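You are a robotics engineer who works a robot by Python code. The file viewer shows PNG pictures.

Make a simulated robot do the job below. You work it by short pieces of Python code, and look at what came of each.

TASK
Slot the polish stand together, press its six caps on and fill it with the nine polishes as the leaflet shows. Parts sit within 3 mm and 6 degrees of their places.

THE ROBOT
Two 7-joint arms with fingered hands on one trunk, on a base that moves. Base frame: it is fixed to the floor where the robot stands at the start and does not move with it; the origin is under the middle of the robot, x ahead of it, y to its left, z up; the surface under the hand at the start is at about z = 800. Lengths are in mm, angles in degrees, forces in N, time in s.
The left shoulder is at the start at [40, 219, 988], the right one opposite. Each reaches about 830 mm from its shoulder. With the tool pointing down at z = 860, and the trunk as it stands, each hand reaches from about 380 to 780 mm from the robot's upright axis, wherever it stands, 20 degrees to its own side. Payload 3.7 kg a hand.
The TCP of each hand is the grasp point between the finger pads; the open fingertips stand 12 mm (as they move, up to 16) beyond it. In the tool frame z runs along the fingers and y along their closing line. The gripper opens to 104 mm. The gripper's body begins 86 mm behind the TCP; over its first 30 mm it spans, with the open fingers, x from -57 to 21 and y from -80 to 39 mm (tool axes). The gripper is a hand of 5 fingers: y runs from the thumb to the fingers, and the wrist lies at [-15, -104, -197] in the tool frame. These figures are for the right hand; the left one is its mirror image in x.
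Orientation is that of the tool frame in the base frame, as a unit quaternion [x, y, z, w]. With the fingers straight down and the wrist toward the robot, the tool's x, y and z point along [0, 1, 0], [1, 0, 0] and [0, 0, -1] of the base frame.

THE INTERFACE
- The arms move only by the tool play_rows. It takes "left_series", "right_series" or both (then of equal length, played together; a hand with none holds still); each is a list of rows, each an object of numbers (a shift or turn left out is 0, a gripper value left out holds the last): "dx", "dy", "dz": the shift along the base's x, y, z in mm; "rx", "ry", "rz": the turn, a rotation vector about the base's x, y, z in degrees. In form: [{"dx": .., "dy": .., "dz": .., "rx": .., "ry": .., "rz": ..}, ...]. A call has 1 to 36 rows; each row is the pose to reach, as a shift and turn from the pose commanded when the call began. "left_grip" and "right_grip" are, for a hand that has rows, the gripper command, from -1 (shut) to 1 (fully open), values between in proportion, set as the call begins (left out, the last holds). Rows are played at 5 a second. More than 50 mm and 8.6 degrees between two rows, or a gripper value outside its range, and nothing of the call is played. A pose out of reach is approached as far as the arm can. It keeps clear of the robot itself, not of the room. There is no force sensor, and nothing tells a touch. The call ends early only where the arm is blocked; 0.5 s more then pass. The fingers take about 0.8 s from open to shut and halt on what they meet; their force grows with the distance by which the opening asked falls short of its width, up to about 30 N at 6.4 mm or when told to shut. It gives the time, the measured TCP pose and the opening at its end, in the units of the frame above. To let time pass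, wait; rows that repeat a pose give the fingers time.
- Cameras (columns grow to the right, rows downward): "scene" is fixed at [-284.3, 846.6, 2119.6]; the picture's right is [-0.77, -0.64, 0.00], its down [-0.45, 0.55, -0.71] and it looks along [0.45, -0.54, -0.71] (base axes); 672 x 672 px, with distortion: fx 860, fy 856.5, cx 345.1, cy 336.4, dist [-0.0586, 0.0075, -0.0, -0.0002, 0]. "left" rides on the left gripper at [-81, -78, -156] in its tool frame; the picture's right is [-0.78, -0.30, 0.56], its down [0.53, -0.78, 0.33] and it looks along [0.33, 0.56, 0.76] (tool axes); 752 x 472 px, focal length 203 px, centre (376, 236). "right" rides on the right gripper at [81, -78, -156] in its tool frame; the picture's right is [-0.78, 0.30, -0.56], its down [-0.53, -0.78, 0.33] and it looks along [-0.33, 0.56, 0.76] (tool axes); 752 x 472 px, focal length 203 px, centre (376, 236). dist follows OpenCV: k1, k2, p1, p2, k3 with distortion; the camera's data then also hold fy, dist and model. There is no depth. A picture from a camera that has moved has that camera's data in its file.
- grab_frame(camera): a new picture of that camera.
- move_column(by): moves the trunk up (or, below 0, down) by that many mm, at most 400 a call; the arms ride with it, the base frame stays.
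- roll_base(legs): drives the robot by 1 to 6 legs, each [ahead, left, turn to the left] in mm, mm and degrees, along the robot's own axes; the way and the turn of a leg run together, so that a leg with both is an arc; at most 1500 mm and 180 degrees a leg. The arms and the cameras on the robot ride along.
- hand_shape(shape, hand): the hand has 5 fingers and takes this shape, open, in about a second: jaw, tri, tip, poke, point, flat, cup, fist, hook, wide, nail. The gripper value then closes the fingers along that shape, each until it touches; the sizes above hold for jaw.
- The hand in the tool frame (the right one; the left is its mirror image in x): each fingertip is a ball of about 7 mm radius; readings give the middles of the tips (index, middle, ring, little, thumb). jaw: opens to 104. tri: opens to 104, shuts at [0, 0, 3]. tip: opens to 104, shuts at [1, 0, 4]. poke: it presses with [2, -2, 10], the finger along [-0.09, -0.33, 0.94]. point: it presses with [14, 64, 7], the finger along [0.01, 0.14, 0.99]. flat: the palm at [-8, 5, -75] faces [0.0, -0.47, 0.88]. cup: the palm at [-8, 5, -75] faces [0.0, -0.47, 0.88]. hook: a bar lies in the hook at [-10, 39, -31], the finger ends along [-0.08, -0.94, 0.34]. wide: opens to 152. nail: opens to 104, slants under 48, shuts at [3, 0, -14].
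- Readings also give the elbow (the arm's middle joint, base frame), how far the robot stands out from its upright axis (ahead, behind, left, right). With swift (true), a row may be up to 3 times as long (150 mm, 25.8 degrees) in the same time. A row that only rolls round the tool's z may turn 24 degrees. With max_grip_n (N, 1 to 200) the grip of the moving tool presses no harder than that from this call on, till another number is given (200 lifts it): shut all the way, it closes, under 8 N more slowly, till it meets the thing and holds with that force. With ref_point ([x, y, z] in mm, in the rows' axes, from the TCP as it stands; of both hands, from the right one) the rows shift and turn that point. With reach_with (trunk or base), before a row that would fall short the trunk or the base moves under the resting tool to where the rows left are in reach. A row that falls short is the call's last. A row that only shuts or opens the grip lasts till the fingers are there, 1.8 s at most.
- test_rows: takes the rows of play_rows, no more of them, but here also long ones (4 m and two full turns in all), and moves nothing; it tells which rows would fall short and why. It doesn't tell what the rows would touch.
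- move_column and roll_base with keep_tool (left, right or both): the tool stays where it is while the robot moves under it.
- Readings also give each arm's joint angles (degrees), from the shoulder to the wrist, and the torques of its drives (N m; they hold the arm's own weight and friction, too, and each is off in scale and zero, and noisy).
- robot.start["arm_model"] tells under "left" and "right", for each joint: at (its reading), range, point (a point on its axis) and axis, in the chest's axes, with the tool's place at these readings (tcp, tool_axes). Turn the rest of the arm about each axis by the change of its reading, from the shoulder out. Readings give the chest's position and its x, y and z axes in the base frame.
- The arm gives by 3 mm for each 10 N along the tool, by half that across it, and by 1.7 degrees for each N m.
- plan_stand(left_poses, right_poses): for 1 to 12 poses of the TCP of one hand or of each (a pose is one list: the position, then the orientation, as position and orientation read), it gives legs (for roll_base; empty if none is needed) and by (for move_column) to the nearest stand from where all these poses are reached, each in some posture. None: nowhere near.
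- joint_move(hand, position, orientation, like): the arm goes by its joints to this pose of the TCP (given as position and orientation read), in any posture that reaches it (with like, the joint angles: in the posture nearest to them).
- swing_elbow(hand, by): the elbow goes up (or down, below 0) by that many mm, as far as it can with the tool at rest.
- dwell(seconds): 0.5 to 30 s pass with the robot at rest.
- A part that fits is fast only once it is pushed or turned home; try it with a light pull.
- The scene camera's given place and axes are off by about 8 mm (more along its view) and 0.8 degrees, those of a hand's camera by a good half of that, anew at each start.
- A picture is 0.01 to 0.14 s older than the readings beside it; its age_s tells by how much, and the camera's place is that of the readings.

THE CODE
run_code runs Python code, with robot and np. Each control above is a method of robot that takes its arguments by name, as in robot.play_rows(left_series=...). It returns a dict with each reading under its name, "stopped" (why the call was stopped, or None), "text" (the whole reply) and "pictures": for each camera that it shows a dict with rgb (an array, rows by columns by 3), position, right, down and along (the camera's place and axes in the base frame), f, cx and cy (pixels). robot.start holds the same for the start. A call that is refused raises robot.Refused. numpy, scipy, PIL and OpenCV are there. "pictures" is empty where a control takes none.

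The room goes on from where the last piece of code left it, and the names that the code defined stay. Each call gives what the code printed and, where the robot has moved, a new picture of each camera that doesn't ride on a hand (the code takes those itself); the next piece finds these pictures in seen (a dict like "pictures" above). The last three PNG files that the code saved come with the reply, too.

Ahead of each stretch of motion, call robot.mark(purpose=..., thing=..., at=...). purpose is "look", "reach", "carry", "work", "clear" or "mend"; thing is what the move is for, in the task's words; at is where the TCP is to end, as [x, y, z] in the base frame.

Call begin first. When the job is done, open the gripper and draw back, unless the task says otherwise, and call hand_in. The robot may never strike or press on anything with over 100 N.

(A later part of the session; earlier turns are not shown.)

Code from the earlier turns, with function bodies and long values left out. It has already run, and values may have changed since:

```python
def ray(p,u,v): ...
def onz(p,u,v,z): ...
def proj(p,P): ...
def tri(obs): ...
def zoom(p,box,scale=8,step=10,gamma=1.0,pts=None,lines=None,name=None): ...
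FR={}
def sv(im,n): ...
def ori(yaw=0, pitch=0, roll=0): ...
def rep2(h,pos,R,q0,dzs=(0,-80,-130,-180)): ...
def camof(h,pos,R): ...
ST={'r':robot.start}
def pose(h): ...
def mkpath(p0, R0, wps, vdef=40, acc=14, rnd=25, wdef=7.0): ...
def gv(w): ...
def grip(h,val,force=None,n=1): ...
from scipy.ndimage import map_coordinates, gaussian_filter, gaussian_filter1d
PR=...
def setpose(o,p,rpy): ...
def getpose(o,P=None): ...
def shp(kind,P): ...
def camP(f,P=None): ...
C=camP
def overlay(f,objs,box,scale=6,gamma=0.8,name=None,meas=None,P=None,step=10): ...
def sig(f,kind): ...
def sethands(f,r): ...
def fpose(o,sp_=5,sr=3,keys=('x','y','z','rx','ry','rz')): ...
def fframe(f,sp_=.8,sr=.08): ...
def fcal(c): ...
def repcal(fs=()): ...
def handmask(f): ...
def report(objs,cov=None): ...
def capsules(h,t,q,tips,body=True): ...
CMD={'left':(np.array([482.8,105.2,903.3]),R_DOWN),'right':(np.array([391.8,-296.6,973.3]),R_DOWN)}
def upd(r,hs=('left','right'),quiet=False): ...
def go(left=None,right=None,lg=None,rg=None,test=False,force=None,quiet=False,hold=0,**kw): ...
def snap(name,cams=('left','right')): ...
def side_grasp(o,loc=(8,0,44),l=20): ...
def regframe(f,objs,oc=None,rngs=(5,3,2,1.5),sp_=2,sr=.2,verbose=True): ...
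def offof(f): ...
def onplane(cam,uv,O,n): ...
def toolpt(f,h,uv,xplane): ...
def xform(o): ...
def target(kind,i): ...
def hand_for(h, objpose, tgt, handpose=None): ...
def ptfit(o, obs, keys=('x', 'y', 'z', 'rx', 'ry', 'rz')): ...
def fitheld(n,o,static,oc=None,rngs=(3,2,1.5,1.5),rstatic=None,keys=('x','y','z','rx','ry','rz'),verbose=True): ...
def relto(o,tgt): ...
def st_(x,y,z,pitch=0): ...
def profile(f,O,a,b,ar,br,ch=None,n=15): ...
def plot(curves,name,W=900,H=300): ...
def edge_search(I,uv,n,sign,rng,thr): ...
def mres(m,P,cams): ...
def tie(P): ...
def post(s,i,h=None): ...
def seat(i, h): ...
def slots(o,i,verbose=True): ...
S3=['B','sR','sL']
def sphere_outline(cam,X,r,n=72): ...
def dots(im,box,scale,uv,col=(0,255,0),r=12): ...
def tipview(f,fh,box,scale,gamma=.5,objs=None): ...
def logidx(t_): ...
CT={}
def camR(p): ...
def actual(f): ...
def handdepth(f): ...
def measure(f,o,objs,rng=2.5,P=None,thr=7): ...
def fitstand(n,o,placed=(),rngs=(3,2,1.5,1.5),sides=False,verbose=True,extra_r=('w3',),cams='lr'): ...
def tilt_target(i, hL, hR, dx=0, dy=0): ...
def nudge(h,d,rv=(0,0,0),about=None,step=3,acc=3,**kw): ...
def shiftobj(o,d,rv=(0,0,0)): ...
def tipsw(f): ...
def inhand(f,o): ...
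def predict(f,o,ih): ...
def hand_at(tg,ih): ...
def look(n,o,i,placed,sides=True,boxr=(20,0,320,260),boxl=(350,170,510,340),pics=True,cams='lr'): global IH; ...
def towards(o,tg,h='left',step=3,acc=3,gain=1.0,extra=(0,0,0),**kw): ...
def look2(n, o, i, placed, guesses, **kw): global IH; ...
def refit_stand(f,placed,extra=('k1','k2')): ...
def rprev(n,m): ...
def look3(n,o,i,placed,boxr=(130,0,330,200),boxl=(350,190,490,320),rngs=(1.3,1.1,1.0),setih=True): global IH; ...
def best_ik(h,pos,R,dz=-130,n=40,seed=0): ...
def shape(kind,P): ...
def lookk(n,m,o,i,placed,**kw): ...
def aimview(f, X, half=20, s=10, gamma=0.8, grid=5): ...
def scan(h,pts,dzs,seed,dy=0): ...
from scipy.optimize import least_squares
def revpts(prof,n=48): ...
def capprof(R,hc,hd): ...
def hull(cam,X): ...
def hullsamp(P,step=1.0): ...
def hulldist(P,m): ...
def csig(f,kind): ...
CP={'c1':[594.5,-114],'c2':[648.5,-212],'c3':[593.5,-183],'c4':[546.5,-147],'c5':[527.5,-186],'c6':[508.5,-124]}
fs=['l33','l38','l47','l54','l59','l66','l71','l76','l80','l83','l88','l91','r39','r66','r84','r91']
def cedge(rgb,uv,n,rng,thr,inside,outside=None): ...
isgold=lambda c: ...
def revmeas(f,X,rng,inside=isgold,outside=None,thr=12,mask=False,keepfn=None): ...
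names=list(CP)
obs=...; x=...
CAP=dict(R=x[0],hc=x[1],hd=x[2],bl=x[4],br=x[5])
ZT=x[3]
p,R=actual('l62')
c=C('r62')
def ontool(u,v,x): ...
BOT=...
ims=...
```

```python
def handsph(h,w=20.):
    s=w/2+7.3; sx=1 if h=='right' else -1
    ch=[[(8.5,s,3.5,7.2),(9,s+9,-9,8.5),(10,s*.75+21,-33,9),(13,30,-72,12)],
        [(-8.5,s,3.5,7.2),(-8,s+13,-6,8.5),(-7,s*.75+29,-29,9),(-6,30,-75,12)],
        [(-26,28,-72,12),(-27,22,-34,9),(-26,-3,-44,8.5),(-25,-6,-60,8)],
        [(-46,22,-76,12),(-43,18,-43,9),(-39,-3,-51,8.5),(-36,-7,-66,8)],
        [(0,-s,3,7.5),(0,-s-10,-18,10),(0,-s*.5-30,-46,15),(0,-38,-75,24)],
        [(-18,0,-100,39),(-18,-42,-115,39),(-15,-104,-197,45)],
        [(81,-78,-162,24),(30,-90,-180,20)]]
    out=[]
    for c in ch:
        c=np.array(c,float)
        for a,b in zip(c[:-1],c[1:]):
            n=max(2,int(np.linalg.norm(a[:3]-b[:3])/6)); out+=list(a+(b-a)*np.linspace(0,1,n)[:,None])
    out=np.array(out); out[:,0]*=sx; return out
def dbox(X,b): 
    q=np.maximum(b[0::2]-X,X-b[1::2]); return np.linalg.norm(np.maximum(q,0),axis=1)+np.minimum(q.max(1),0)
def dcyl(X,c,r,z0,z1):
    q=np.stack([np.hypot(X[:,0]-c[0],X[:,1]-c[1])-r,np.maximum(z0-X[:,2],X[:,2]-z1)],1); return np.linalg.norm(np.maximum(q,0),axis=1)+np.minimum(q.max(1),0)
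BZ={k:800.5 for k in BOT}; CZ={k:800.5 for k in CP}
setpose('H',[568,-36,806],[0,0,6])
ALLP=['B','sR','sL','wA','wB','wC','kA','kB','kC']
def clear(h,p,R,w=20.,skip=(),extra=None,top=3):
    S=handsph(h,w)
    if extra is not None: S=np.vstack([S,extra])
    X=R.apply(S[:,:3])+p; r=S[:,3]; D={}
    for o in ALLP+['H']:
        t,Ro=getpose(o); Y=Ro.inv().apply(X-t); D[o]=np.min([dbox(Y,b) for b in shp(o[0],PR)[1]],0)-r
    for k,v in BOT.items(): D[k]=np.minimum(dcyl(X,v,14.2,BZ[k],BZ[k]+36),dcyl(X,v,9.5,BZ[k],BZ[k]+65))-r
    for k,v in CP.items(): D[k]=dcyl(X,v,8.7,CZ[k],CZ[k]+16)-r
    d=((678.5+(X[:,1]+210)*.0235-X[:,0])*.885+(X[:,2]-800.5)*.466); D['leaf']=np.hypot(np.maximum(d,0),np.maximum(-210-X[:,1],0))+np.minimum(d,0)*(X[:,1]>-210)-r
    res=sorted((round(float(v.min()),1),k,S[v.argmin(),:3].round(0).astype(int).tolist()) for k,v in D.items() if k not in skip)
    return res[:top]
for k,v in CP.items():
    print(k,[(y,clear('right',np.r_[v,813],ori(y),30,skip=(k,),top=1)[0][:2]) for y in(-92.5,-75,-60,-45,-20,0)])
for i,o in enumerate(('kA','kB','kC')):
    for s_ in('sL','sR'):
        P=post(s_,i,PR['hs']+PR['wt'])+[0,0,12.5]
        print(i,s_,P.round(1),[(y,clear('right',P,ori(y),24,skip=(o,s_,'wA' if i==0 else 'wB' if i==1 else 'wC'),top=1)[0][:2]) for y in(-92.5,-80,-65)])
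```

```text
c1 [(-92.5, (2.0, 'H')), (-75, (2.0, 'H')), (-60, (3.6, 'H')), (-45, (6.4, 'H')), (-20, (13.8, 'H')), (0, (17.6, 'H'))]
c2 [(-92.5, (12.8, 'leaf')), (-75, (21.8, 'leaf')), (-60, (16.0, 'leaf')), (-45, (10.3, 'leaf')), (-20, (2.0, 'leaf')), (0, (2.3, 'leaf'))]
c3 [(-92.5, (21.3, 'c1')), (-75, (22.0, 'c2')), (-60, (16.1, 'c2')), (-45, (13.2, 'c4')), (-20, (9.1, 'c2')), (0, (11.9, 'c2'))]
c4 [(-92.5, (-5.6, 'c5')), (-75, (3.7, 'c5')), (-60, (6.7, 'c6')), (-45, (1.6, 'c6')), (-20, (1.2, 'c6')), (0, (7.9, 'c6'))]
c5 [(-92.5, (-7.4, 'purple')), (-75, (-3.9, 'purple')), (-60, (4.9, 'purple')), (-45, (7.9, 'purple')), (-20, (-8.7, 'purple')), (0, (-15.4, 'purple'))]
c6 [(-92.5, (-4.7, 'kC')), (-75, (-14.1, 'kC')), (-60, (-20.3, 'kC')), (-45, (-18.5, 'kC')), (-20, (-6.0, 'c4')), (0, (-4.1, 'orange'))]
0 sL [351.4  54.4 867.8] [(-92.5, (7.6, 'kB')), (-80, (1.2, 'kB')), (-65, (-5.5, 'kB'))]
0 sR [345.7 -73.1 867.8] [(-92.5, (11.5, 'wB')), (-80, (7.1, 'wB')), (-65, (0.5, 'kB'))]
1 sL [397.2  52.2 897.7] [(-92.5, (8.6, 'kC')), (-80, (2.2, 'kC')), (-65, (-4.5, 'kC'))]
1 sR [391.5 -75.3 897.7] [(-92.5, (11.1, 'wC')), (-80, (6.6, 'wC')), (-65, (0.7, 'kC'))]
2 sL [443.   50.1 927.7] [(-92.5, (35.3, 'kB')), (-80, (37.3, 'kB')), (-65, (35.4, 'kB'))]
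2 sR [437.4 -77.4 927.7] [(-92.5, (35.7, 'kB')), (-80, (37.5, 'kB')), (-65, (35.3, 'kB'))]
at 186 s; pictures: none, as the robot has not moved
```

```python
print([(y,clear('right',np.r_[CP['c6'],813],ori(y),28,skip=('c6','c4','c5','c3','c1'),top=2)) for y in(-130,-120,-110,-25,-20,-15,-10,-5)])
print([(y,clear('right',np.r_[CP['c4'],813],ori(y),28,skip=('c4','c3','c1','c2'),top=2)) for y in(-80,-70,-65,-60)])
# observer search
Pp=np.array([post(s_,i,PR['ht']+8) for i in range(3) for s_ in('sL','sR')]+[post(s_,0,-15) for s_ in('sL','sR')])
RP=[(post(s_,i,PR['hs']+PR['wt'])+[0,0,dz],ori(-92.5)) for i in range(2) for s_ in('sL',) for dz in(12,40)]+[(post('sL',2,PR['hs']+PR['wt'])+[0,0,12],ori(-45))]
RS=np.vstack([np.c_[R.apply(handsph('right')[:,:3])+p,handsph('right')[:,3]] for p,R in RP])
LS0=handsph('left',69); best=[]
import itertools
for x,y,z,yaw,pit,rol in itertools.product((330,360,390,420),(220,250,280),(850,880),(-60,-45,-30,-15),(-10,-25,-40),(0,-15,15)):
    R=ori(yaw,pit,rol); p=np.array([x,y,z],float); c=camof('left',p,R); q=Pp-c['position']; zz=q@c['along']
    if zz.min()<30: continue
    uv=proj(c,Pp)
    if uv[:,0].max()>735 or uv[:,1].min()<18 or uv[:,1].max()>455 or uv[:,0].min()<430: continue
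    X=R.apply(LS0[:,:3])+p
    if (X[:,2]-LS0[:,3]).min()<832: continue
    dmin=(np.linalg.norm(X[:,None]-RS[None,:,:3],axis=2)-LS0[:,3,None]-RS[None,:,3]).min()
    if dmin<35: continue
    sc=np.mean(203/zz[:6]); best.append((round(sc,2),x,y,z,yaw,pit,rol,round(dmin),c['position'].round(0).tolist()))
best.sort(reverse=True)
ql=ST['r']['left_joint angles']
for b in best[:25]: print(b,rep2('left',np.array(b[1:4],float),ori(*b[4:7]),[110,40,-90,110,80,-80,60],dzs=(20,)))
```

```text
[(-130, [(2.5, 'kC', [-18, 0, -100]), (6.1, 'orange', [-26, 26, -57])]), (-120, [(-0.3, 'orange', [-44, 19, -51]), (2.3, 'kC', [-18, 0, -100])]), (-110, [(-4.2, 'orange', [-44, 19, -51]), (1.0, 'kC', [-18, -14, -105])]), (-25, [(-6.2, 'kC', [-18, -42, -115]), (-0.8, 'wC', [0, -38, -75])]), (-20, [(-2.5, 'kC', [-18, -42, -115]), (0.6, 'wC', [0, -38, -75])]), (-15, [(1.3, 'kC', [-18, -42, -115]), (1.8, 'orange', [0, -40, -56])]), (-10, [(-0.6, 'orange', [0, -40, -56]), (5.1, 'kC', [-18, -42, -115])]), (-5, [(-2.5, 'orange', [0, -40, -56]), (7.9, 'wC', [0, -38, -75])])]
[(-80, [(0.7, 'c5', [-8, 34, -6]), (12.1, 'purple', [-44, 20, -60])]), (-70, [(6.6, 'c5', [-8, 34, -6]), (11.2, 'c6', [0, -26, -8])]), (-65, [(9.1, 'c6', [0, -26, -8]), (9.7, 'c5', [-8, 34, -6])]), (-60, [(7.1, 'c6', [0, -26, -8]), (11.5, 'c5', [-8, 21, 4])])]
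(np.float64(1.16), 420, 220, 880, -15, -25, -15, 42, [273.0, 220.0, 1003.0])   20: e   0 m  5 el[63, 537, 1006]
(np.float64(1.12), 420, 220, 880, -30, -25, 0, 54, [263.0, 217.0, 989.0])   20: e   0 m  6 el[72, 536, 1006]
(np.float64(1.11), 420, 220, 880, -15, -40, -15, 83, [247.0, 227.0, 962.0])   20: e   0 m  2 el[38, 537, 1009]
(np.float64(1.07), 390, 250, 880, -15, -10, -15, 39, [279.0, 241.0, 1036.0])   20: e   0 m  9 el[54, 537, 1010]
(np.float64(1.06), 360, 220, 880, -15, -40, 0, 56, [186.0, 183.0, 950.0])   20: e  58 m  0 el[-10, 533, 1013]
(np.float64(1.05), 420, 220, 880, -30, -40, 0, 72, [242.0, 229.0, 950.0])   20: e   0 m  3 el[39, 537, 1009]
(np.float64(1.03), 420, 250, 880, -30, -40, 0, 94, [242.0, 259.0, 950.0])   20: e   0 m  6 el[14, 536, 1012]
(np.float64(1.01), 390, 220, 880, -15, -25, -15, 63, [243.0, 220.0, 1003.0])   20: e   1 m  0 el[33, 537, 1005]
(np.float64(1.0), 420, 280, 880, -30, -40, 0, 115, [242.0, 289.0, 950.0])   20: e   0 m 10 el[-6, 534, 1016]
(np.float64(0.99), 390, 250, 880, -15, -25, -15, 80, [243.0, 250.0, 1003.0])   20: e   0 m  3 el[6, 535, 1015]
(np.float64(0.98), 390, 280, 880, -15, -25, -15, 100, [243.0, 280.0, 1003.0])   20: e   0 m  7 el[-16, 532, 1018]
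(np.float64(0.98), 330, 220, 880, -15, -25, 0, 51, [179.0, 177.0, 989.0])   20: e  63 m  0 el[19, 536, 1022]
(np.float64(0.97), 360, 220, 880, -15, -10, -15, 42, [249.0, 211.0, 1036.0])   20: e   0 m  1 el[54, 537, 1011]
(np.float64(0.96), 390, 250, 880, -30, -25, 0, 76, [233.0, 247.0, 989.0])   20: e   0 m  3 el[15, 536, 1013]
(np.float64(0.96), 390, 220, 880, -15, -40, -15, 73, [217.0, 227.0, 962.0])   20: e   9 m  0 el[4, 535, 999]
(np.float64(0.96), 360, 250, 880, -15, -10, -15, 59, [249.0, 241.0, 1036.0])   20: e   0 m  4 el[24, 537, 1010]
(np.float64(0.94), 420, 250, 880, -30, -10, -15, 51, [310.0, 270.0, 1036.0])   20: e   0 m 23 el[92, 533, 1007]
(np.float64(0.94), 390, 250, 880, -15, -40, -15, 95, [217.0, 257.0, 962.0])   20: e   0 m  1 el[-23, 531, 1007]
(np.float64(0.94), 330, 280, 880, -15, -40, 0, 105, [156.0, 243.0, 950.0])   20: e  43 m  0 el[-107, 501, 1018]
(np.float64(0.93), 390, 280, 880, -15, -40, -15, 117, [217.0, 287.0, 962.0])   20: e   0 m  5 el[-45, 526, 1003]
(np.float64(0.93), 330, 250, 880, -15, -40, 0, 83, [156.0, 213.0, 950.0])   20: e  58 m  0 el[-87, 511, 1001]
(np.float64(0.92), 330, 220, 880, -15, -40, 0, 60, [156.0, 183.0, 950.0])   20: e  73 m  0 el[-61, 520, 988]
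(np.float64(0.91), 420, 280, 880, -30, -10, -15, 80, [310.0, 300.0, 1036.0])   20: e   0 m 26 el[76, 535, 1008]
(np.float64(0.91), 390, 220, 880, -30, -40, 0, 64, [212.0, 229.0, 950.0])   20: e   7 m  0 el[7, 535, 1001]
(np.float64(0.9), 420, 220, 880, -30, -25, -15, 65, [278.0, 258.0, 1003.0])   20: e   0 m 15 el[65, 536, 1006]
at 186 s; pictures: none, as the robot has not moved
```

```python
robot.mark(purpose='clear',thing='top black rail',at=[441,32,977])
p0,R0=CMD['left']
go(left=[(p0+[-0.3,0,-0.5],R0,2)],lg=gv(69),force=200,hold=2)
r=robot.move_column(by=60); ST['r']=r; print(r['stopped'],r['chest position'])
robot.mark(purpose='reach',thing='gold cap 1',at=[591,-183,813])
r=robot.hand_shape(shape='tri',hand='right'); ST['r']=r
for h in('left','right'):
    p,R=pose(h); print(h,p,p-CMD[h][0],np.degrees((R*CMD[h][1].inv()).as_rotvec()).round(2),r[h+'_joint angles']); CMD[h]=(p.copy(),CMD[h][1])
print(r['right_fingertips'])
sc=C('s21'); print([onz(sc,u,v,z).round(0) for u,v,z in[(398,305,800),(365,292,805),(455,330,805),(160,560,800)]])
def pathclear(h,W,w=20.,skip=(),extra=None,**kw):
    path=mkpath(*CMD[h],W,**kw); out=[clear(h,p,R,w,skip,extra,top=1)[0] for p,R in path]
    print(' '.join('%.0f%s'%(o[0],o[1][:3]) for o in out))
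OBS=(np.array([420,235,880.]),ori(-30,-33))
WL=[([436,120,990],ori(35,-10),45),([424,225,935],OBS[1],40),(OBS[0],OBS[1],20)]
v=CP['c3']; Rc=ori(-92.5)
WR=[([490,-215,965],ori(-30,-5),40),([v[0]-3,v[1]-2,885],Rc,40),([v[0],v[1],832],Rc,16)]
pathclear('left',WL,69); pathclear('right',WR,60)
go(left=WL,right=WR,test=True)
```

```text
left t 188.0 p [443.1  34.4 917.8] -cmd [3.2 2.3 0.5] [-0.11  0.12  0.18] w 70.2 q [130.1, -1.6, -113.1, 75.7, 117.9, -113.7, 150.0] tq [12.36, 3.74, 3.94, -4.63, -0.63, -0.75, 0.23] el [288.3, 192.6, 1143.7]
None [2.4, -1.9, 1007.8]
left [443.4  33.2 977. ] [ 3.5135661   1.11058751 59.69668364] [-0.11  0.12  0.18] [130.1, -1.5, -113.1, 75.8, 118.0, -113.6, 150.1]
right [ 410.6 -222.3  975.5] [ 0.6  2.7 60.5] [0.07 0.14 0.1 ] [92.5, 72.1, -58.9, 129.3, -94.6, 76.4, -144.4]
[[9.4, 57.6, 3.7], [-9.1, 58.6, 3.9], [-24.8, -8.4, -53.2], [-36.6, -9.0, -57.0], [0.9, -59.1, 1.7]]
[array([ 498., -335.,  800.]), array([ 579., -319.,  805.]), array([ 352., -344.,  805.]), array([439., 444., 800.])]
49sL 52kC 52kC 48sL 48sL 52sL 59kC 65kC 69kC 75kC 83kC 92kC 104kC 115kC 119kC 123kC 127kC 132kC 133kC 134kC 135kC 136kC
93blu 92blu 92blu 93blu 94whi 94whi 93pur 89pur 83pur 75pur 67pur 61pur 60pur 63pur 71pur 74c4 69c4 62c1 51c1 38c1 25c1 18c1
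22 rows: every row is in reach
left fingertips at the last pose, as now bent (base frame): [[446.0, 209.0, 899.0], [455.0, 224.0, 899.0], [400.0, 274.0, 923.0], [402.0, 286.0, 928.0], [390.0, 252.0, 855.0]]
right fingertips at the last pose, as now bent (base frame): [[597.0, -242.0, 829.0], [579.0, -242.0, 828.0], [566.0, -175.0, 886.0], [555.0, -173.0, 889.0], [593.0, -125.0, 830.0]]
at 190 s; pictures: scene
```

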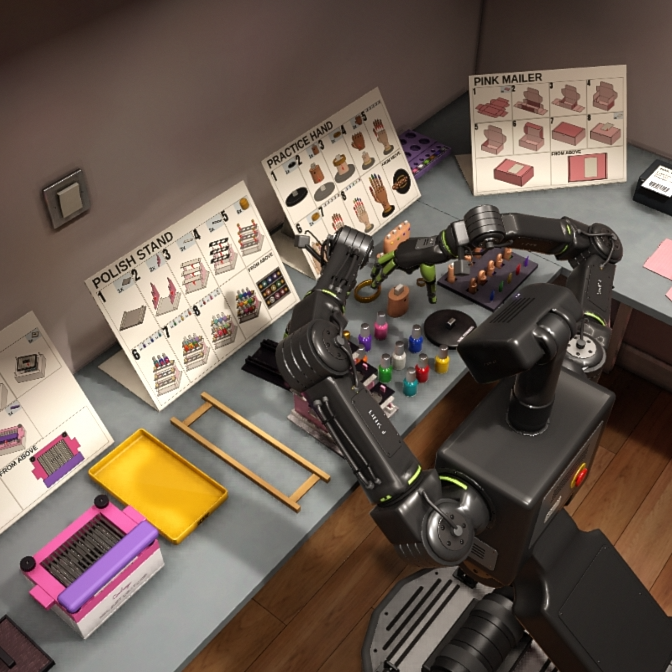

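```python
go(left=WL,right=WR,rg=gv(30))
snap('92')
PL=('wA','wB','wC','kA','kB','kC'); setpose('kC',seat(2,PR['hs'])[0],[0,0,-2.55])
ST9=S3+list(PL)
overlay('l92',ST9,(420,0,752,300),3,name='a.png'); sv(FR['r92']['rgb'],'b.png')
print(FR['r92']['tips'])
```

```text
left t 195.9 p [417.9 233.2 882.4] -cmd [-2.1 -1.8  2.4] [-0.26  0.42  0.06] w 70.2 q [123.0, 95.1, -125.6, 139.5, 51.0, -25.4, 38.0] tq [4.6, -5.08, 5.67, -0.98, -0.69, 0.89, 0.35] el [37.5, 537.3, 995.6]
right t 195.9 p [ 591.4 -183.3  830.1] -cmd [ 0.7 -0.4 -1.9] [-0.11  0.12  0.09] w 29.8 q [104.6, 9.3, -117.6, 55.9, -90.5, 103.8, -47.8] tq [17.82, 0.17, 4.05, -2.92, -0.45, 0.54, 0.12] el [351.5, -250.3, 1077.4]
[[  7.7  22.3   3.6]
 [ -9.1  22.2   3.8]
 [-24.7  -6.1 -54.9]
 [-35.2  -8.1 -61.7]
 [  0.3 -23.1   4.1]]
at 196 s; pictures: scene, a.png, b.png
```

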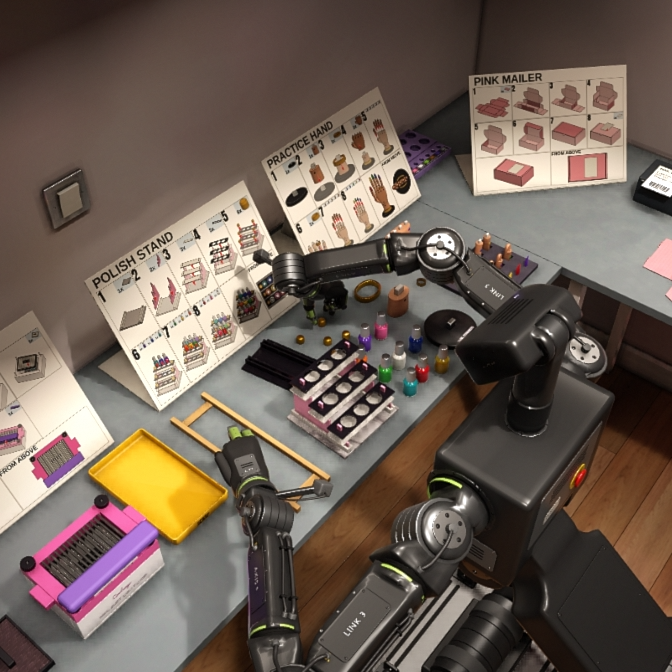

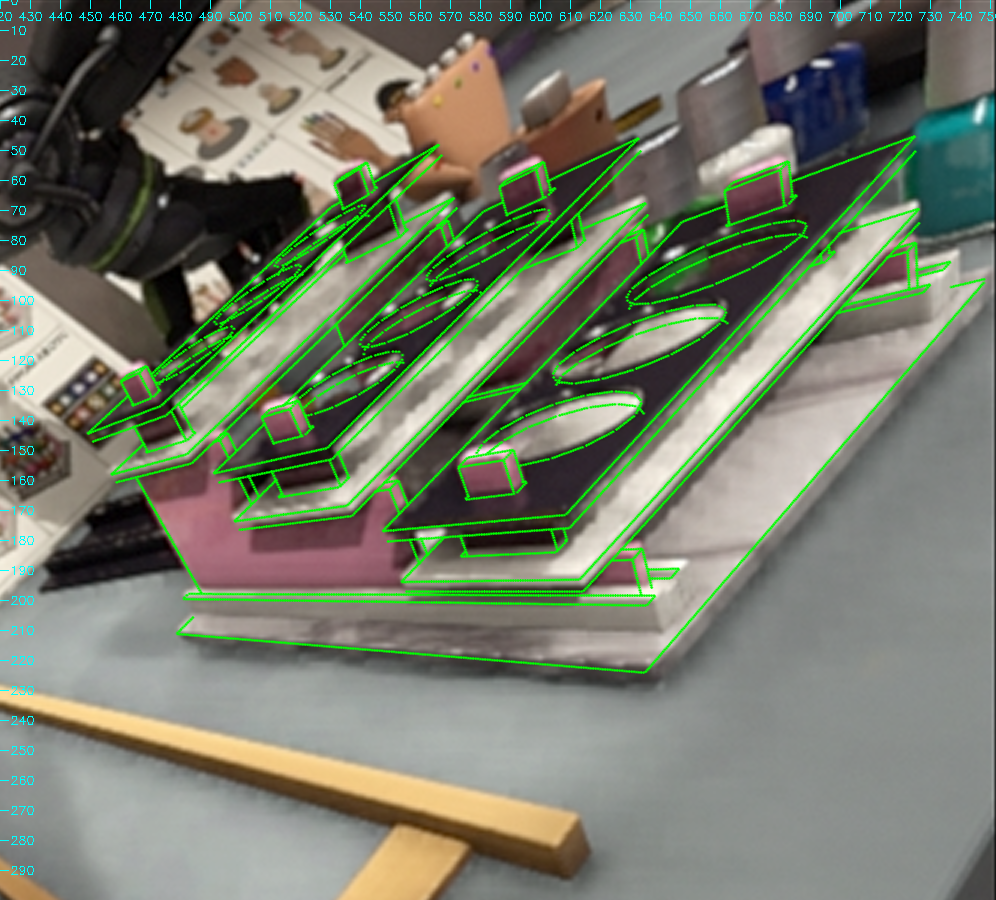

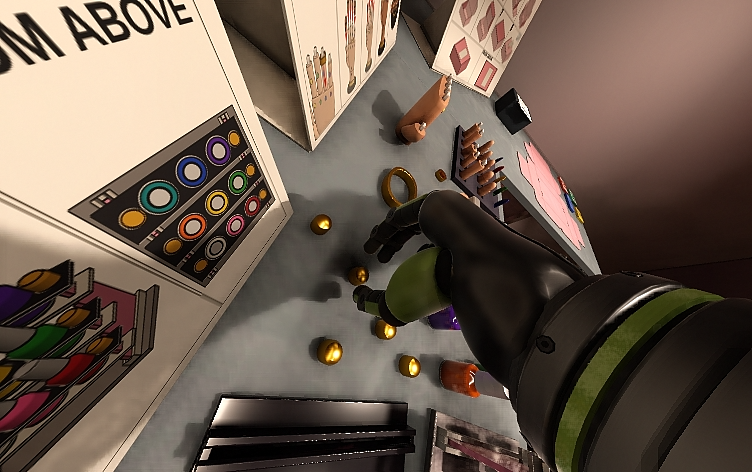

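```python
def capX(p,R=None):
    B0=revpts(capprof(CAP['R'],CAP['hc'],CAP['hd'])); return (B0 if R is None else R.apply(B0))+p
def regcaps(f,names,rngs=(4,2.5,1.5),sp_=2.,sr=.15,free=(),verbose=True):
    ks=['fr.%s.%d'%(f,i) for i in range(6)]; x=np.r_[[PR.get(k,0.) for k in ks],np.ravel([CP[k] for k in free])]; x0=x.copy(); b=CAP['bl' if f[0]=='l' else 'br']
    def pos(x,k): return np.r_[x[6+2*free.index(k):8+2*free.index(k)] if k in free else CP[k],ZT]
    for rng in rngs:
        PR.update(zip(ks,map(float,x))); obs=[(k,revmeas(f,capX(pos(x,k)),rng)) for k in names]; obs=[(k,m[0]) for k,m in obs if m is not None and len(m[0])>12]
        def res(x):
            P=dict(PR); P.update(zip(ks,x)); c=camP(f,P)
            return np.concatenate([(hulldist(hull(c,capX(pos(x,k)))[0],m)-b)/.5 for k,m in obs]+[x[:3]/sp_,x[3:6]/sr,(x[6:]-x0[6:])/.7])
        s=least_squares(res,x,loss='soft_l1',f_scale=1.); x=s.x
    PR.update(zip(ks,map(float,x)))
    for k in free: CP[k]=pos(x,k)[:2]
    if verbose: print(f,[(k,len(m)) for k,m in obs],'res',np.median(np.abs(s.fun)).round(2)*.5,'fr',x[:6].round(2),'sd',np.sqrt(np.diag(np.linalg.inv(s.jac.T@s.jac)))[:3].round(2))
def capover(f,names,box,scale,name=None,gamma=.7,tips=True,extra=()):
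    im=zoom(FR[f],box,scale,gamma=gamma)
    for X in [capX(np.r_[CP[k],ZT]) for k in names]+list(extra): dots(im,box,scale,hullsamp(hull(C(f),X)[0])[0],(0,255,0))
    if tips:
        T=tipsw(f)
        for i in(0,1,4): dots(im,box,scale,sphere_outline(C(f),T[i],7),(255,255,0))
    if name: sv(im,name)
    return im
refit_stand('l92',PL,extra=())
regcaps('r92',['c1','c2','c3','c4','c6'],free=('c1','c2','c3','c4','c6'))
print(offof('r92'),actual('r92')[0]-np.r_[CP['c3'],ZT],{k:np.round(v,1) for k,v in CP.items()})
capover('r92',['c1','c2','c3','c4','c6'],(290,200,440,390),5,'a.png')
zoom(FR['r92'],(60,90,290,300),4,name='b.png')
```

```text
l92 B:377/530(0.23) sR:78/113(0.25) sL:125/165(0.30) wA:181/216(0.39) wB:62/170(0.18) wC:84/185(0.41) kA:334/526(0.18) kB:254/378(0.15) kC:174/303(0.46)
B [394.84 -11.2  808.61   0.     0.    -2.35] [0.39, 0.46, 0.0, 0.0, 0.0, 0.14]
sR [391.98 -75.03 810.06   0.13   0.    -2.55] [0.44, 0.72, 0.0, 0.49, 0.0, 0.41]
sL [397.44  52.7  810.06   0.31   0.    -2.31] [0.42, 0.5, 0.0, 0.24, 0.0, 0.2]
wA [347.94  -9.18 834.98   0.51  -0.13  -3.42] [0.46, 0.77, 0.47, 0.2, 0.43, 0.2]
wB [394.98 -10.99 864.55   0.85   1.05  -2.7 ] [0.81, 0.81, 0.43, 0.21, 0.52, 0.72]
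wC [440.83 -12.25 893.97   1.66  -0.48  -2.41] [0.77, 0.82, 0.34, 0.19, 0.47, 0.61]
kA [348.67  -9.78 855.26  -0.16  -0.09  -2.61] [0.44, 0.71, 0.37, 0.13, 0.25, 0.18]
kB [394.3  -11.69 885.52  -0.     0.16  -2.55] [0.55, 0.8, 0.33, 0.15, 0.26, 0.28]
kC [439.21 -13.86 914.49  -0.69  -1.49  -2.73] [0.73, 0.85, 0.29, 0.18, 0.38, 0.63]
r92 [('c1', 73), ('c2', 58), ('c3', 33), ('c4', 47), ('c6', 70)] res 0.125 fr [-1.16 -0.23 -1.5   0.    0.01 -0.03] sd [0.64 0.63 0.53]
(array([-1.99084849, -1.14016324, -3.31953978]), array([-0.09097545,  0.06736655,  0.08584349])) [-2.0040683  -1.51470959 28.28536547] {'c1': array([ 592.9, -114.5]), 'c2': array([ 645.5, -210.9]), 'c3': array([ 590.7, -182.5]), 'c4': array([ 544.9, -147.1]), 'c5': array([ 525.3, -185.4]), 'c6': array([ 507.5, -124.7])}
at 196 s; pictures: a.png, b.png
```

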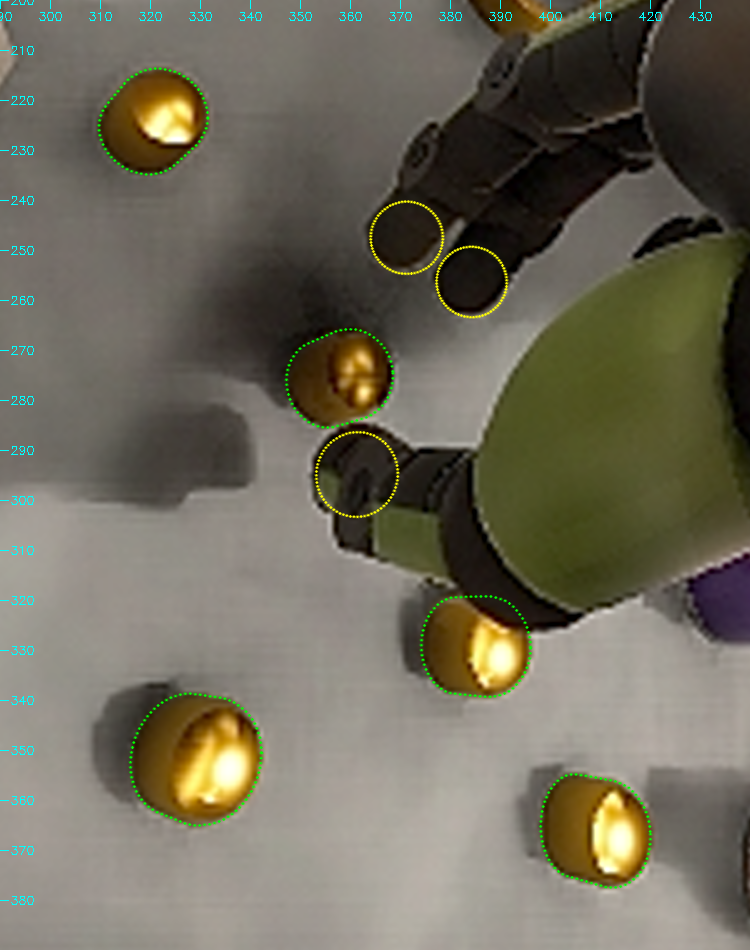

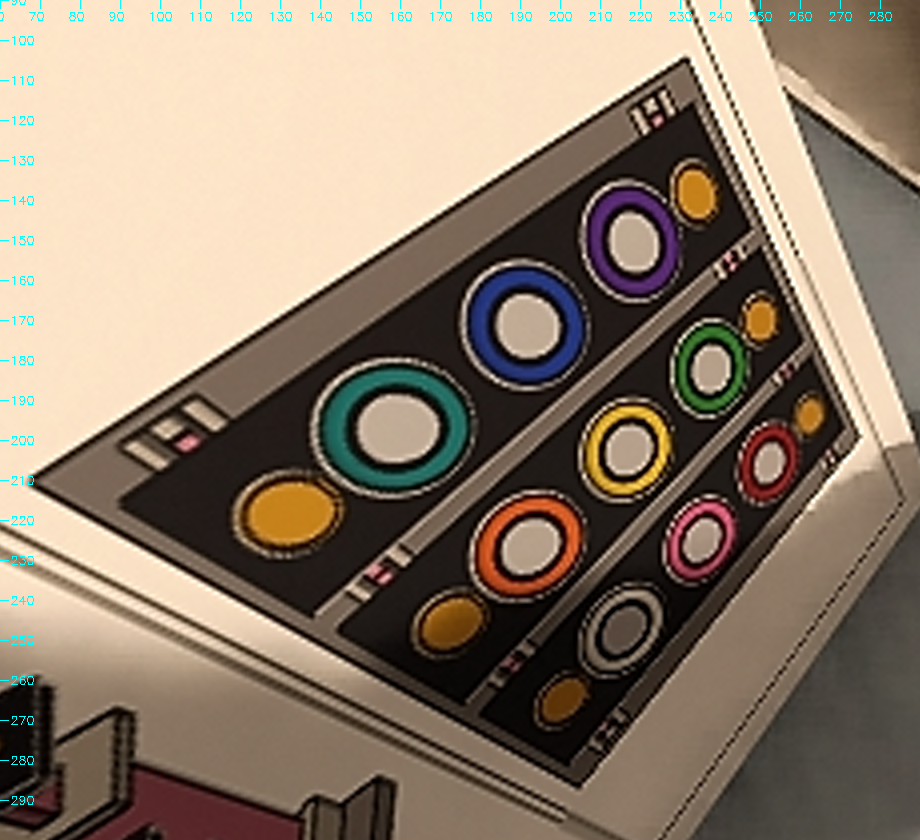

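```python
import inspect
print(CMD['right'][0], CMD['left'][0])
for n in ('B','sL','sR','wA','wB','wC','kA','kB','kC'):
    try: print(n, getpose(n))
    except Exception as e: print(n,e)
```

```text
[ 590.70208475 -182.91722899  832.        ] [420. 235. 880.]
B (array([394.84429991, -11.19604592, 808.61296628]), Rotation.from_matrix(array([[ 0.99915985,  0.04098274,  0.        ],
                            [-0.04098274,  0.99915985, -0.        ],
                            [-0.        ,  0.        ,  1.        ]])))
sL (array([397.44267125,  52.69699633, 810.06415507]), Rotation.from_matrix(array([[ 0.99919007,  0.04023864, -0.00021856],
                            [-0.04023923,  0.99917533, -0.00542722],
                            [ 0.        ,  0.00543162,  0.99998525]])))
sR (array([391.98191352, -75.03258255, 810.06090239]), Rotation.from_matrix(array([[ 0.99901125,  0.0444579 , -0.00009949],
                            [-0.04445802,  0.99900875, -0.00223573],
                            [ 0.        ,  0.00223795,  0.9999975 ]])))
wA (array([347.93602463,  -9.18385598, 834.98451398]), Rotation.from_matrix(array([[ 0.99821284,  0.05969253, -0.00281607],
                            [-0.05971512,  0.99817693, -0.00877096],
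                            [ 0.00228738,  0.00892345,  0.99995757]])))
wB (array([394.97692552, -10.9898805 , 864.54718289]), Rotation.from_matrix(array([[ 0.9987218 ,  0.04739188,  0.01757187],
                            [-0.04711855,  0.99876661, -0.01565582],
                            [-0.01829215,  0.01480785,  0.99972302]])))
wC (array([440.82638627, -12.25017148, 893.97417654]), Rotation.from_matrix(array([[ 0.9990766 ,  0.0418682 , -0.00964421],
                            [-0.04212907,  0.99870119, -0.02865425],
                            [ 0.00843198,  0.0290341 ,  0.99954286]])))
kA (array([348.67386522,  -9.77711063, 855.25684618]), Rotation.from_matrix(array([[ 0.99895924,  0.04558776, -0.00148188],
                            [-0.04558345,  0.99895655,  0.0028203 ],
                            [ 0.00160891, -0.00274981,  0.99999492]])))
kB (array([394.30046862, -11.69260163, 885.5223034 ]), Rotation.from_matrix(array([[ 0.999004  ,  0.0445369 ,  0.00273173],
                            [-0.04453695,  0.99900774, -0.00004184],
                            [-0.00273088, -0.00007987,  0.99999627]])))
kC (array([439.2083185 , -13.86105245, 914.48649676]), Rotation.from_matrix(array([[ 0.99853048,  0.04786683, -0.02540972],
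                            [-0.04754318,  0.99878206,  0.01319252],
                            [ 0.02601025, -0.01196508,  0.99959007]])))
at 196 s; pictures: none, as the robot has not moved
```

```python
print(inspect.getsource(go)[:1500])
for n,p in dict(kA=(348.7,-9.2,855.5),kB=(394.3,-11.5,885.5),kC=(440.3,-13.4,915.3),wA=(348.8,-9.1,835.5),wB=(394.8,-11.2,865.4),wC=(440.2,-13.1,895.3)).items():
    setpose(n,p,(0,0,-2.5))
print(CP,CZ,CAP,ZT)
capover('r92',['c3','c1','c2','c4','c5','c6'],(290,200,440,390),6,'a.png')
im=zoom(FR['l92'],(440,30,752,240),4); sv(im,'b.png')
print(FR['r92']['tips'])
print(ST['r']['text'])
```

```text
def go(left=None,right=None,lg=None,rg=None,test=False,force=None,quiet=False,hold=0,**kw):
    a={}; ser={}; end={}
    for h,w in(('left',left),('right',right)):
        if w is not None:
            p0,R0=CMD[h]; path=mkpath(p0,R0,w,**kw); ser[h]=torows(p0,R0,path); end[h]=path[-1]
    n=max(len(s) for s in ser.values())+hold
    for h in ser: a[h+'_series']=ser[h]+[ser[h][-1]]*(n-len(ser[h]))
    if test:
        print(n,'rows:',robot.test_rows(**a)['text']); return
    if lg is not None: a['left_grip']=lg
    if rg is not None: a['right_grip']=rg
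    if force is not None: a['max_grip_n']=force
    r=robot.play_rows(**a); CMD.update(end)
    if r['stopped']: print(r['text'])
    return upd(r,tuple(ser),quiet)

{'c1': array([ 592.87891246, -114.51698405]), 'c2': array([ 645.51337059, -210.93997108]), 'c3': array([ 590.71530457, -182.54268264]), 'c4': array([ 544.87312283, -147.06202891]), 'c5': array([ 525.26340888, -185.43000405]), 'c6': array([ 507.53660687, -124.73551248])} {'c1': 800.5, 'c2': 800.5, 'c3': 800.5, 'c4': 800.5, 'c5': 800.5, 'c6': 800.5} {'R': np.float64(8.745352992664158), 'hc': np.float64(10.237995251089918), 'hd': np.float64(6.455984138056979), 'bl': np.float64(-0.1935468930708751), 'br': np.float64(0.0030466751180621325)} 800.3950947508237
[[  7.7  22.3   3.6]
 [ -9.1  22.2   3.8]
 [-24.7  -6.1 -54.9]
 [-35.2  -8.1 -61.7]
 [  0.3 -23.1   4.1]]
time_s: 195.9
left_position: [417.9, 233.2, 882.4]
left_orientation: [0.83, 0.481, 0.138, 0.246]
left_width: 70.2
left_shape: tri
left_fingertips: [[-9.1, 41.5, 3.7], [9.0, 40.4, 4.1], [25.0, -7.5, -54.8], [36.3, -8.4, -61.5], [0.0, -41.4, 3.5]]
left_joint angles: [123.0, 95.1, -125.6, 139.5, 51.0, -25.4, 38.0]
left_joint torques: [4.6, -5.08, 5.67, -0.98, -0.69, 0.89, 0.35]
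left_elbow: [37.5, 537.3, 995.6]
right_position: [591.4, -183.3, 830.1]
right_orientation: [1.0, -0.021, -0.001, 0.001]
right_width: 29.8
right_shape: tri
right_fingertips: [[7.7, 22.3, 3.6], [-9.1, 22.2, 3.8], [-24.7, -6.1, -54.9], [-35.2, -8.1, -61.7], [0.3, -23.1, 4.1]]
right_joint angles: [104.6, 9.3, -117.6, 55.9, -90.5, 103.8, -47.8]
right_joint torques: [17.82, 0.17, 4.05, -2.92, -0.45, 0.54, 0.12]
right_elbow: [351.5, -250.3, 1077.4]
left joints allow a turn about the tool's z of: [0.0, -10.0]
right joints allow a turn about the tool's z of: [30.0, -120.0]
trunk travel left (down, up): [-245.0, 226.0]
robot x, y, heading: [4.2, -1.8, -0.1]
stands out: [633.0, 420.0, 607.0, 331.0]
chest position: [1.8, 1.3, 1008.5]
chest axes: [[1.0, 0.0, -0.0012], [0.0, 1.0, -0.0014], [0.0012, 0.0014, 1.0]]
at 196 s; pictures: a.png, b.png
```

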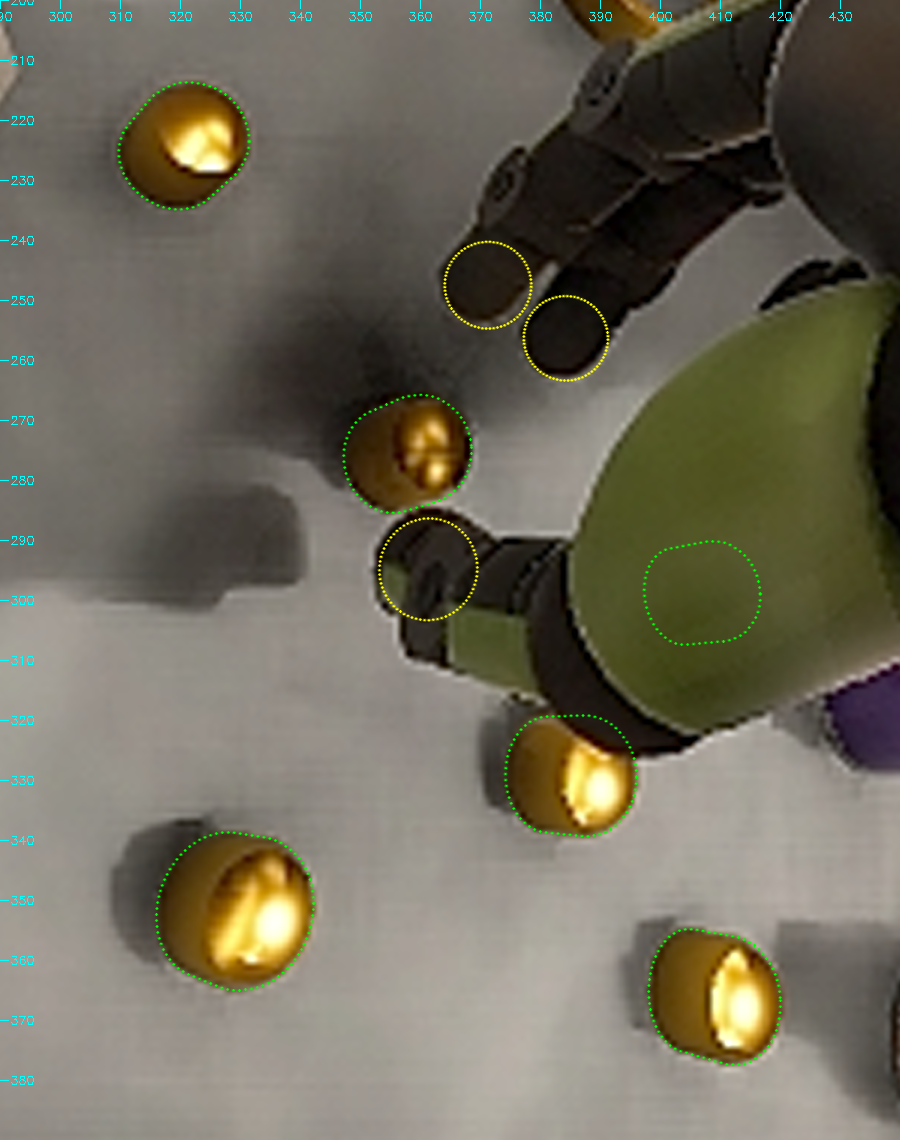

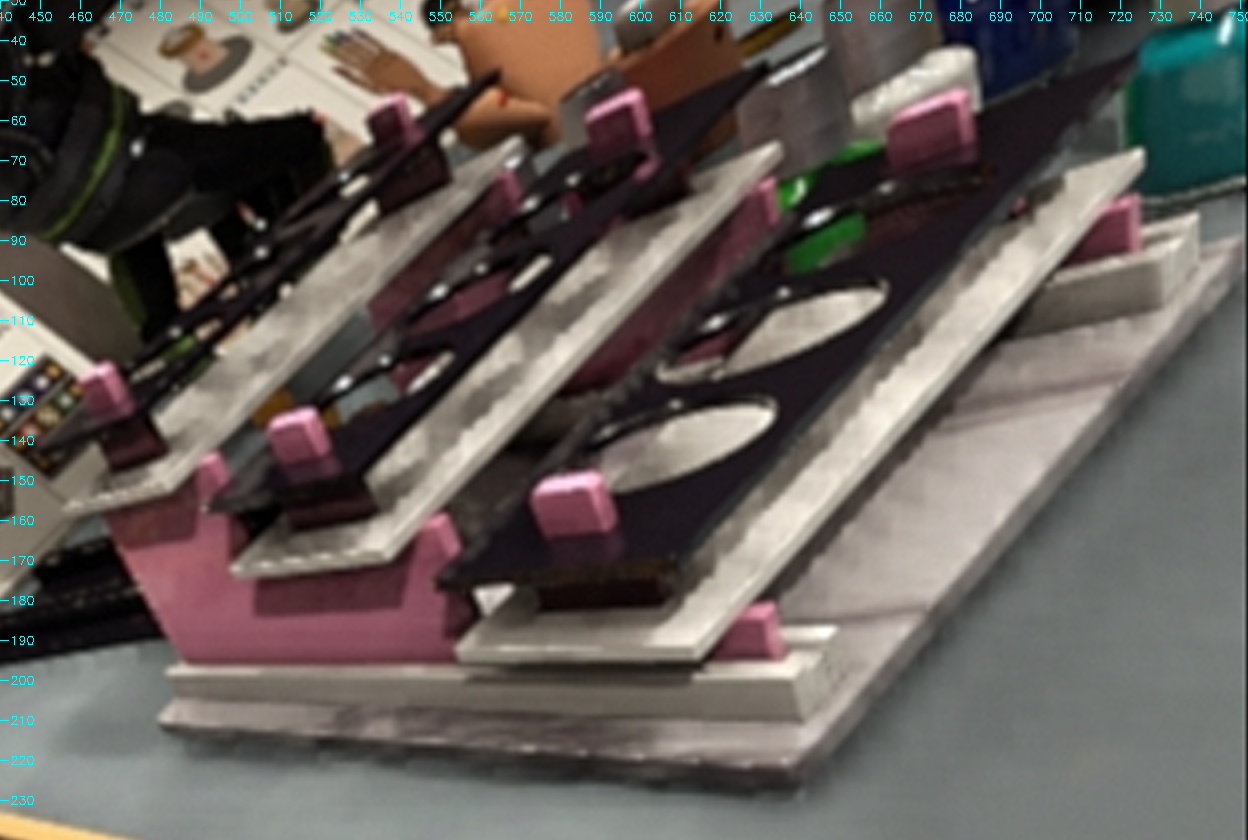

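```python
robot.mark(purpose='reach',thing='gold cap 1',at=[591,-182,813])
R0=ori(-92.5)
go(right=[(np.array([593.0,-180.8,825]),R0,6),(np.array([593.0,-180.8,816.6]),R0,5)],acc=3)
snap('93',('right',))
def cpfr(a,b):
    for i in range(6): PR['fr.%s.%d'%(a,i)]=PR.get('fr.%s.%d'%(b,i),0.)
cpfr('r93','r92')
regcaps('r93',['c1','c2','c3','c4','c6'])
p,R=actual('r93'); print('TCP-cap',(p-np.r_[CP['c3'],ZT]).round(2),offof('r93'))
capover('r93',['c3','c1','c2','c4','c5','c6'],(290,190,440,390),6,'a.png')
```

```text
right t 197.3 p [ 592.1 -182.4  816.9] -cmd [-0.9 -1.6  0.3] [-0.11  0.    0.09] w 29.8 q [103.1, 9.0, -117.9, 55.6, -91.0, 102.7, -47.0] tq [17.15, -0.81, 4.07, -3.58, -0.44, 0.54, 0.03] el [352.6, -251.8, 1069.3]
r93 [('c1', 81), ('c2', 65), ('c3', 26), ('c4', 57), ('c6', 76)] res 0.14 fr [-1.31 -0.89 -0.93 -0.    0.04 -0.01] sd [0.24 0.38 0.23]
TCP-cap [-1.35 -0.22 13.77] (array([-3.63415391, -1.95856629, -2.43327843]), array([-0.1119274 ,  0.06131407,  0.07275469]))
at 197 s; pictures: scene, a.png
```

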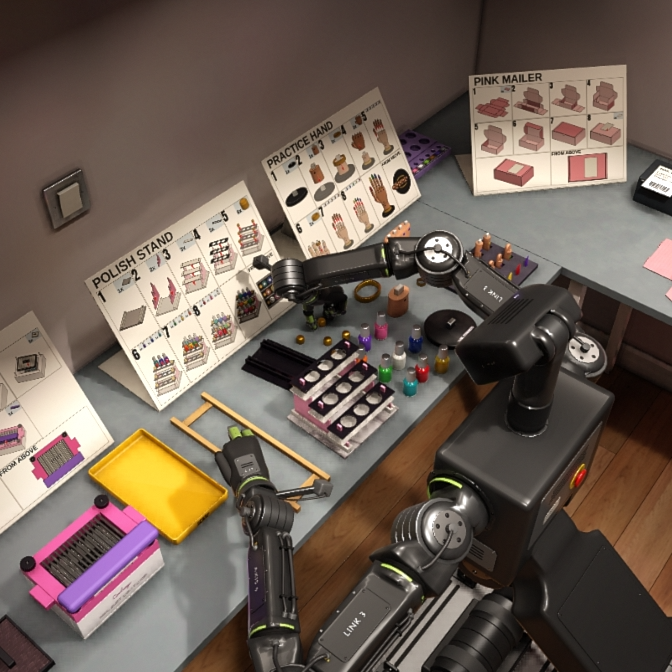

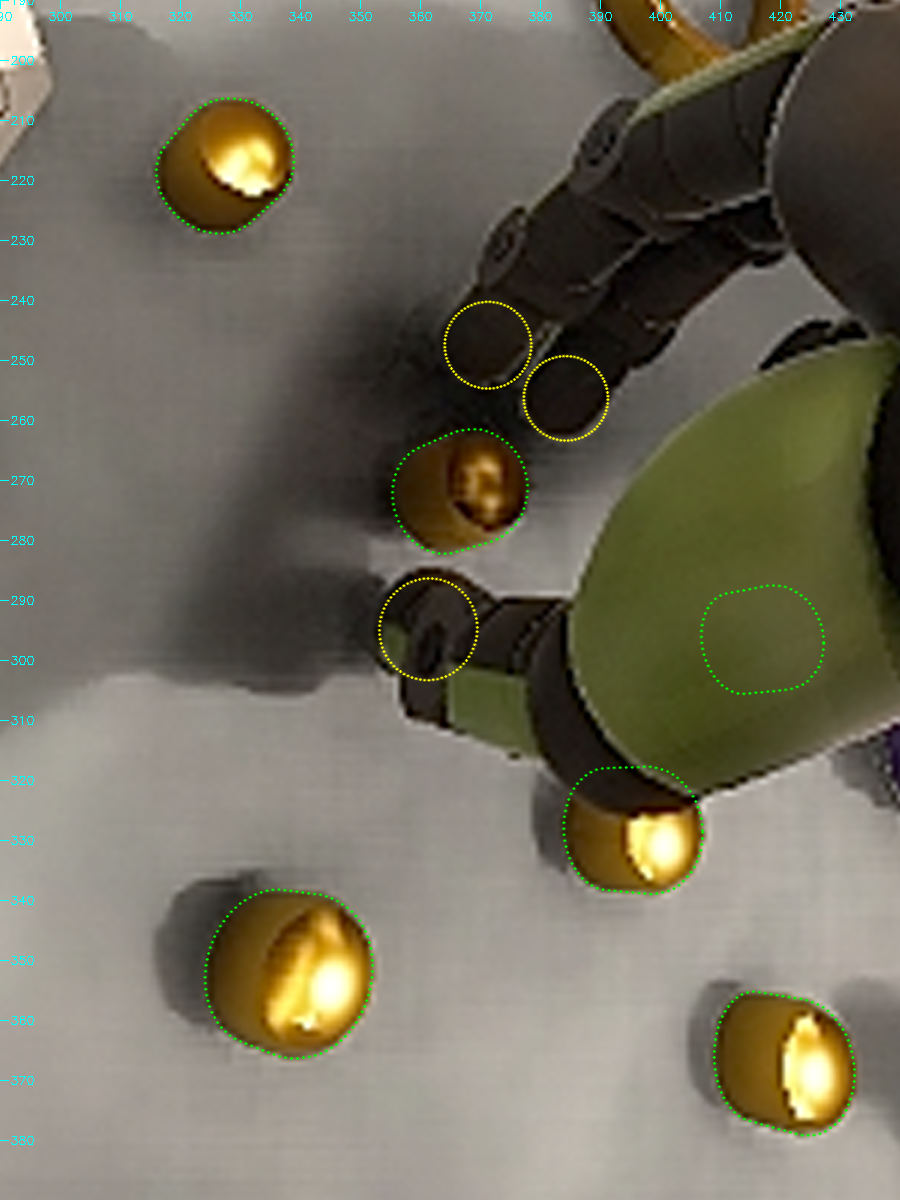

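```python
nudge('right',(1.6,1.0,-1.6))
grip('right',-1,force=7,n=5)
snap('94',('right',)); cpfr('r94','r93')
regcaps('r94',['c1','c2','c4','c6'])
p,R=actual('r94'); print('TCP-cap',(p-np.r_[CP['c3'],ZT]).round(2),offof('r94'))
capover('r94',['c3','c1','c2','c4','c5','c6'],(330,230,420,320),10,'a.png')
```

```text
right t 197.9 p [ 593.1 -181.1  814.5] -cmd [-1.5 -1.3 -0.5] [-0.11  0.12  0.09] w 29.8 q [102.8, 8.3, -117.9, 54.5, -91.1, 102.7, -47.5] tq [17.13, -0.57, 4.09, -3.28, -0.54, 0.48, 0.12] el [351.9, -248.2, 1069.8]
right t 200.0 p [ 593.2 -180.8  814.7] -cmd [-1.4 -1.  -0.3] [-0.11  0.12  0.09] w 10.2 q [102.8, 8.3, -117.9, 54.4, -91.1, 102.7, -47.5] tq [17.1, -0.35, 3.55, -2.96, -0.47, 0.46, 0.05] el [349.7, -244.0, 1069.1]
  tips [[7.7, 11.0, 4.8], [-9.5, 11.3, 3.4], [-24.0, -7.1, -62.1], [-35.0, -6.1, -67.8], [0.3, -14.6, 2.5]]
r94 [('c1', 74), ('c2', 56), ('c4', 58), ('c6', 74)] res 0.11 fr [-1.67 -0.22 -1.57 -0.02  0.02 -0.01] sd [0.24 0.38 0.24]
TCP-cap [ 0.69  1.9  12.97] (array([-3.19150332, -0.84597796, -1.63414165]), array([-0.09628343,  0.169112  ,  0.07641313]))
at 200 s; pictures: scene, a.png
```

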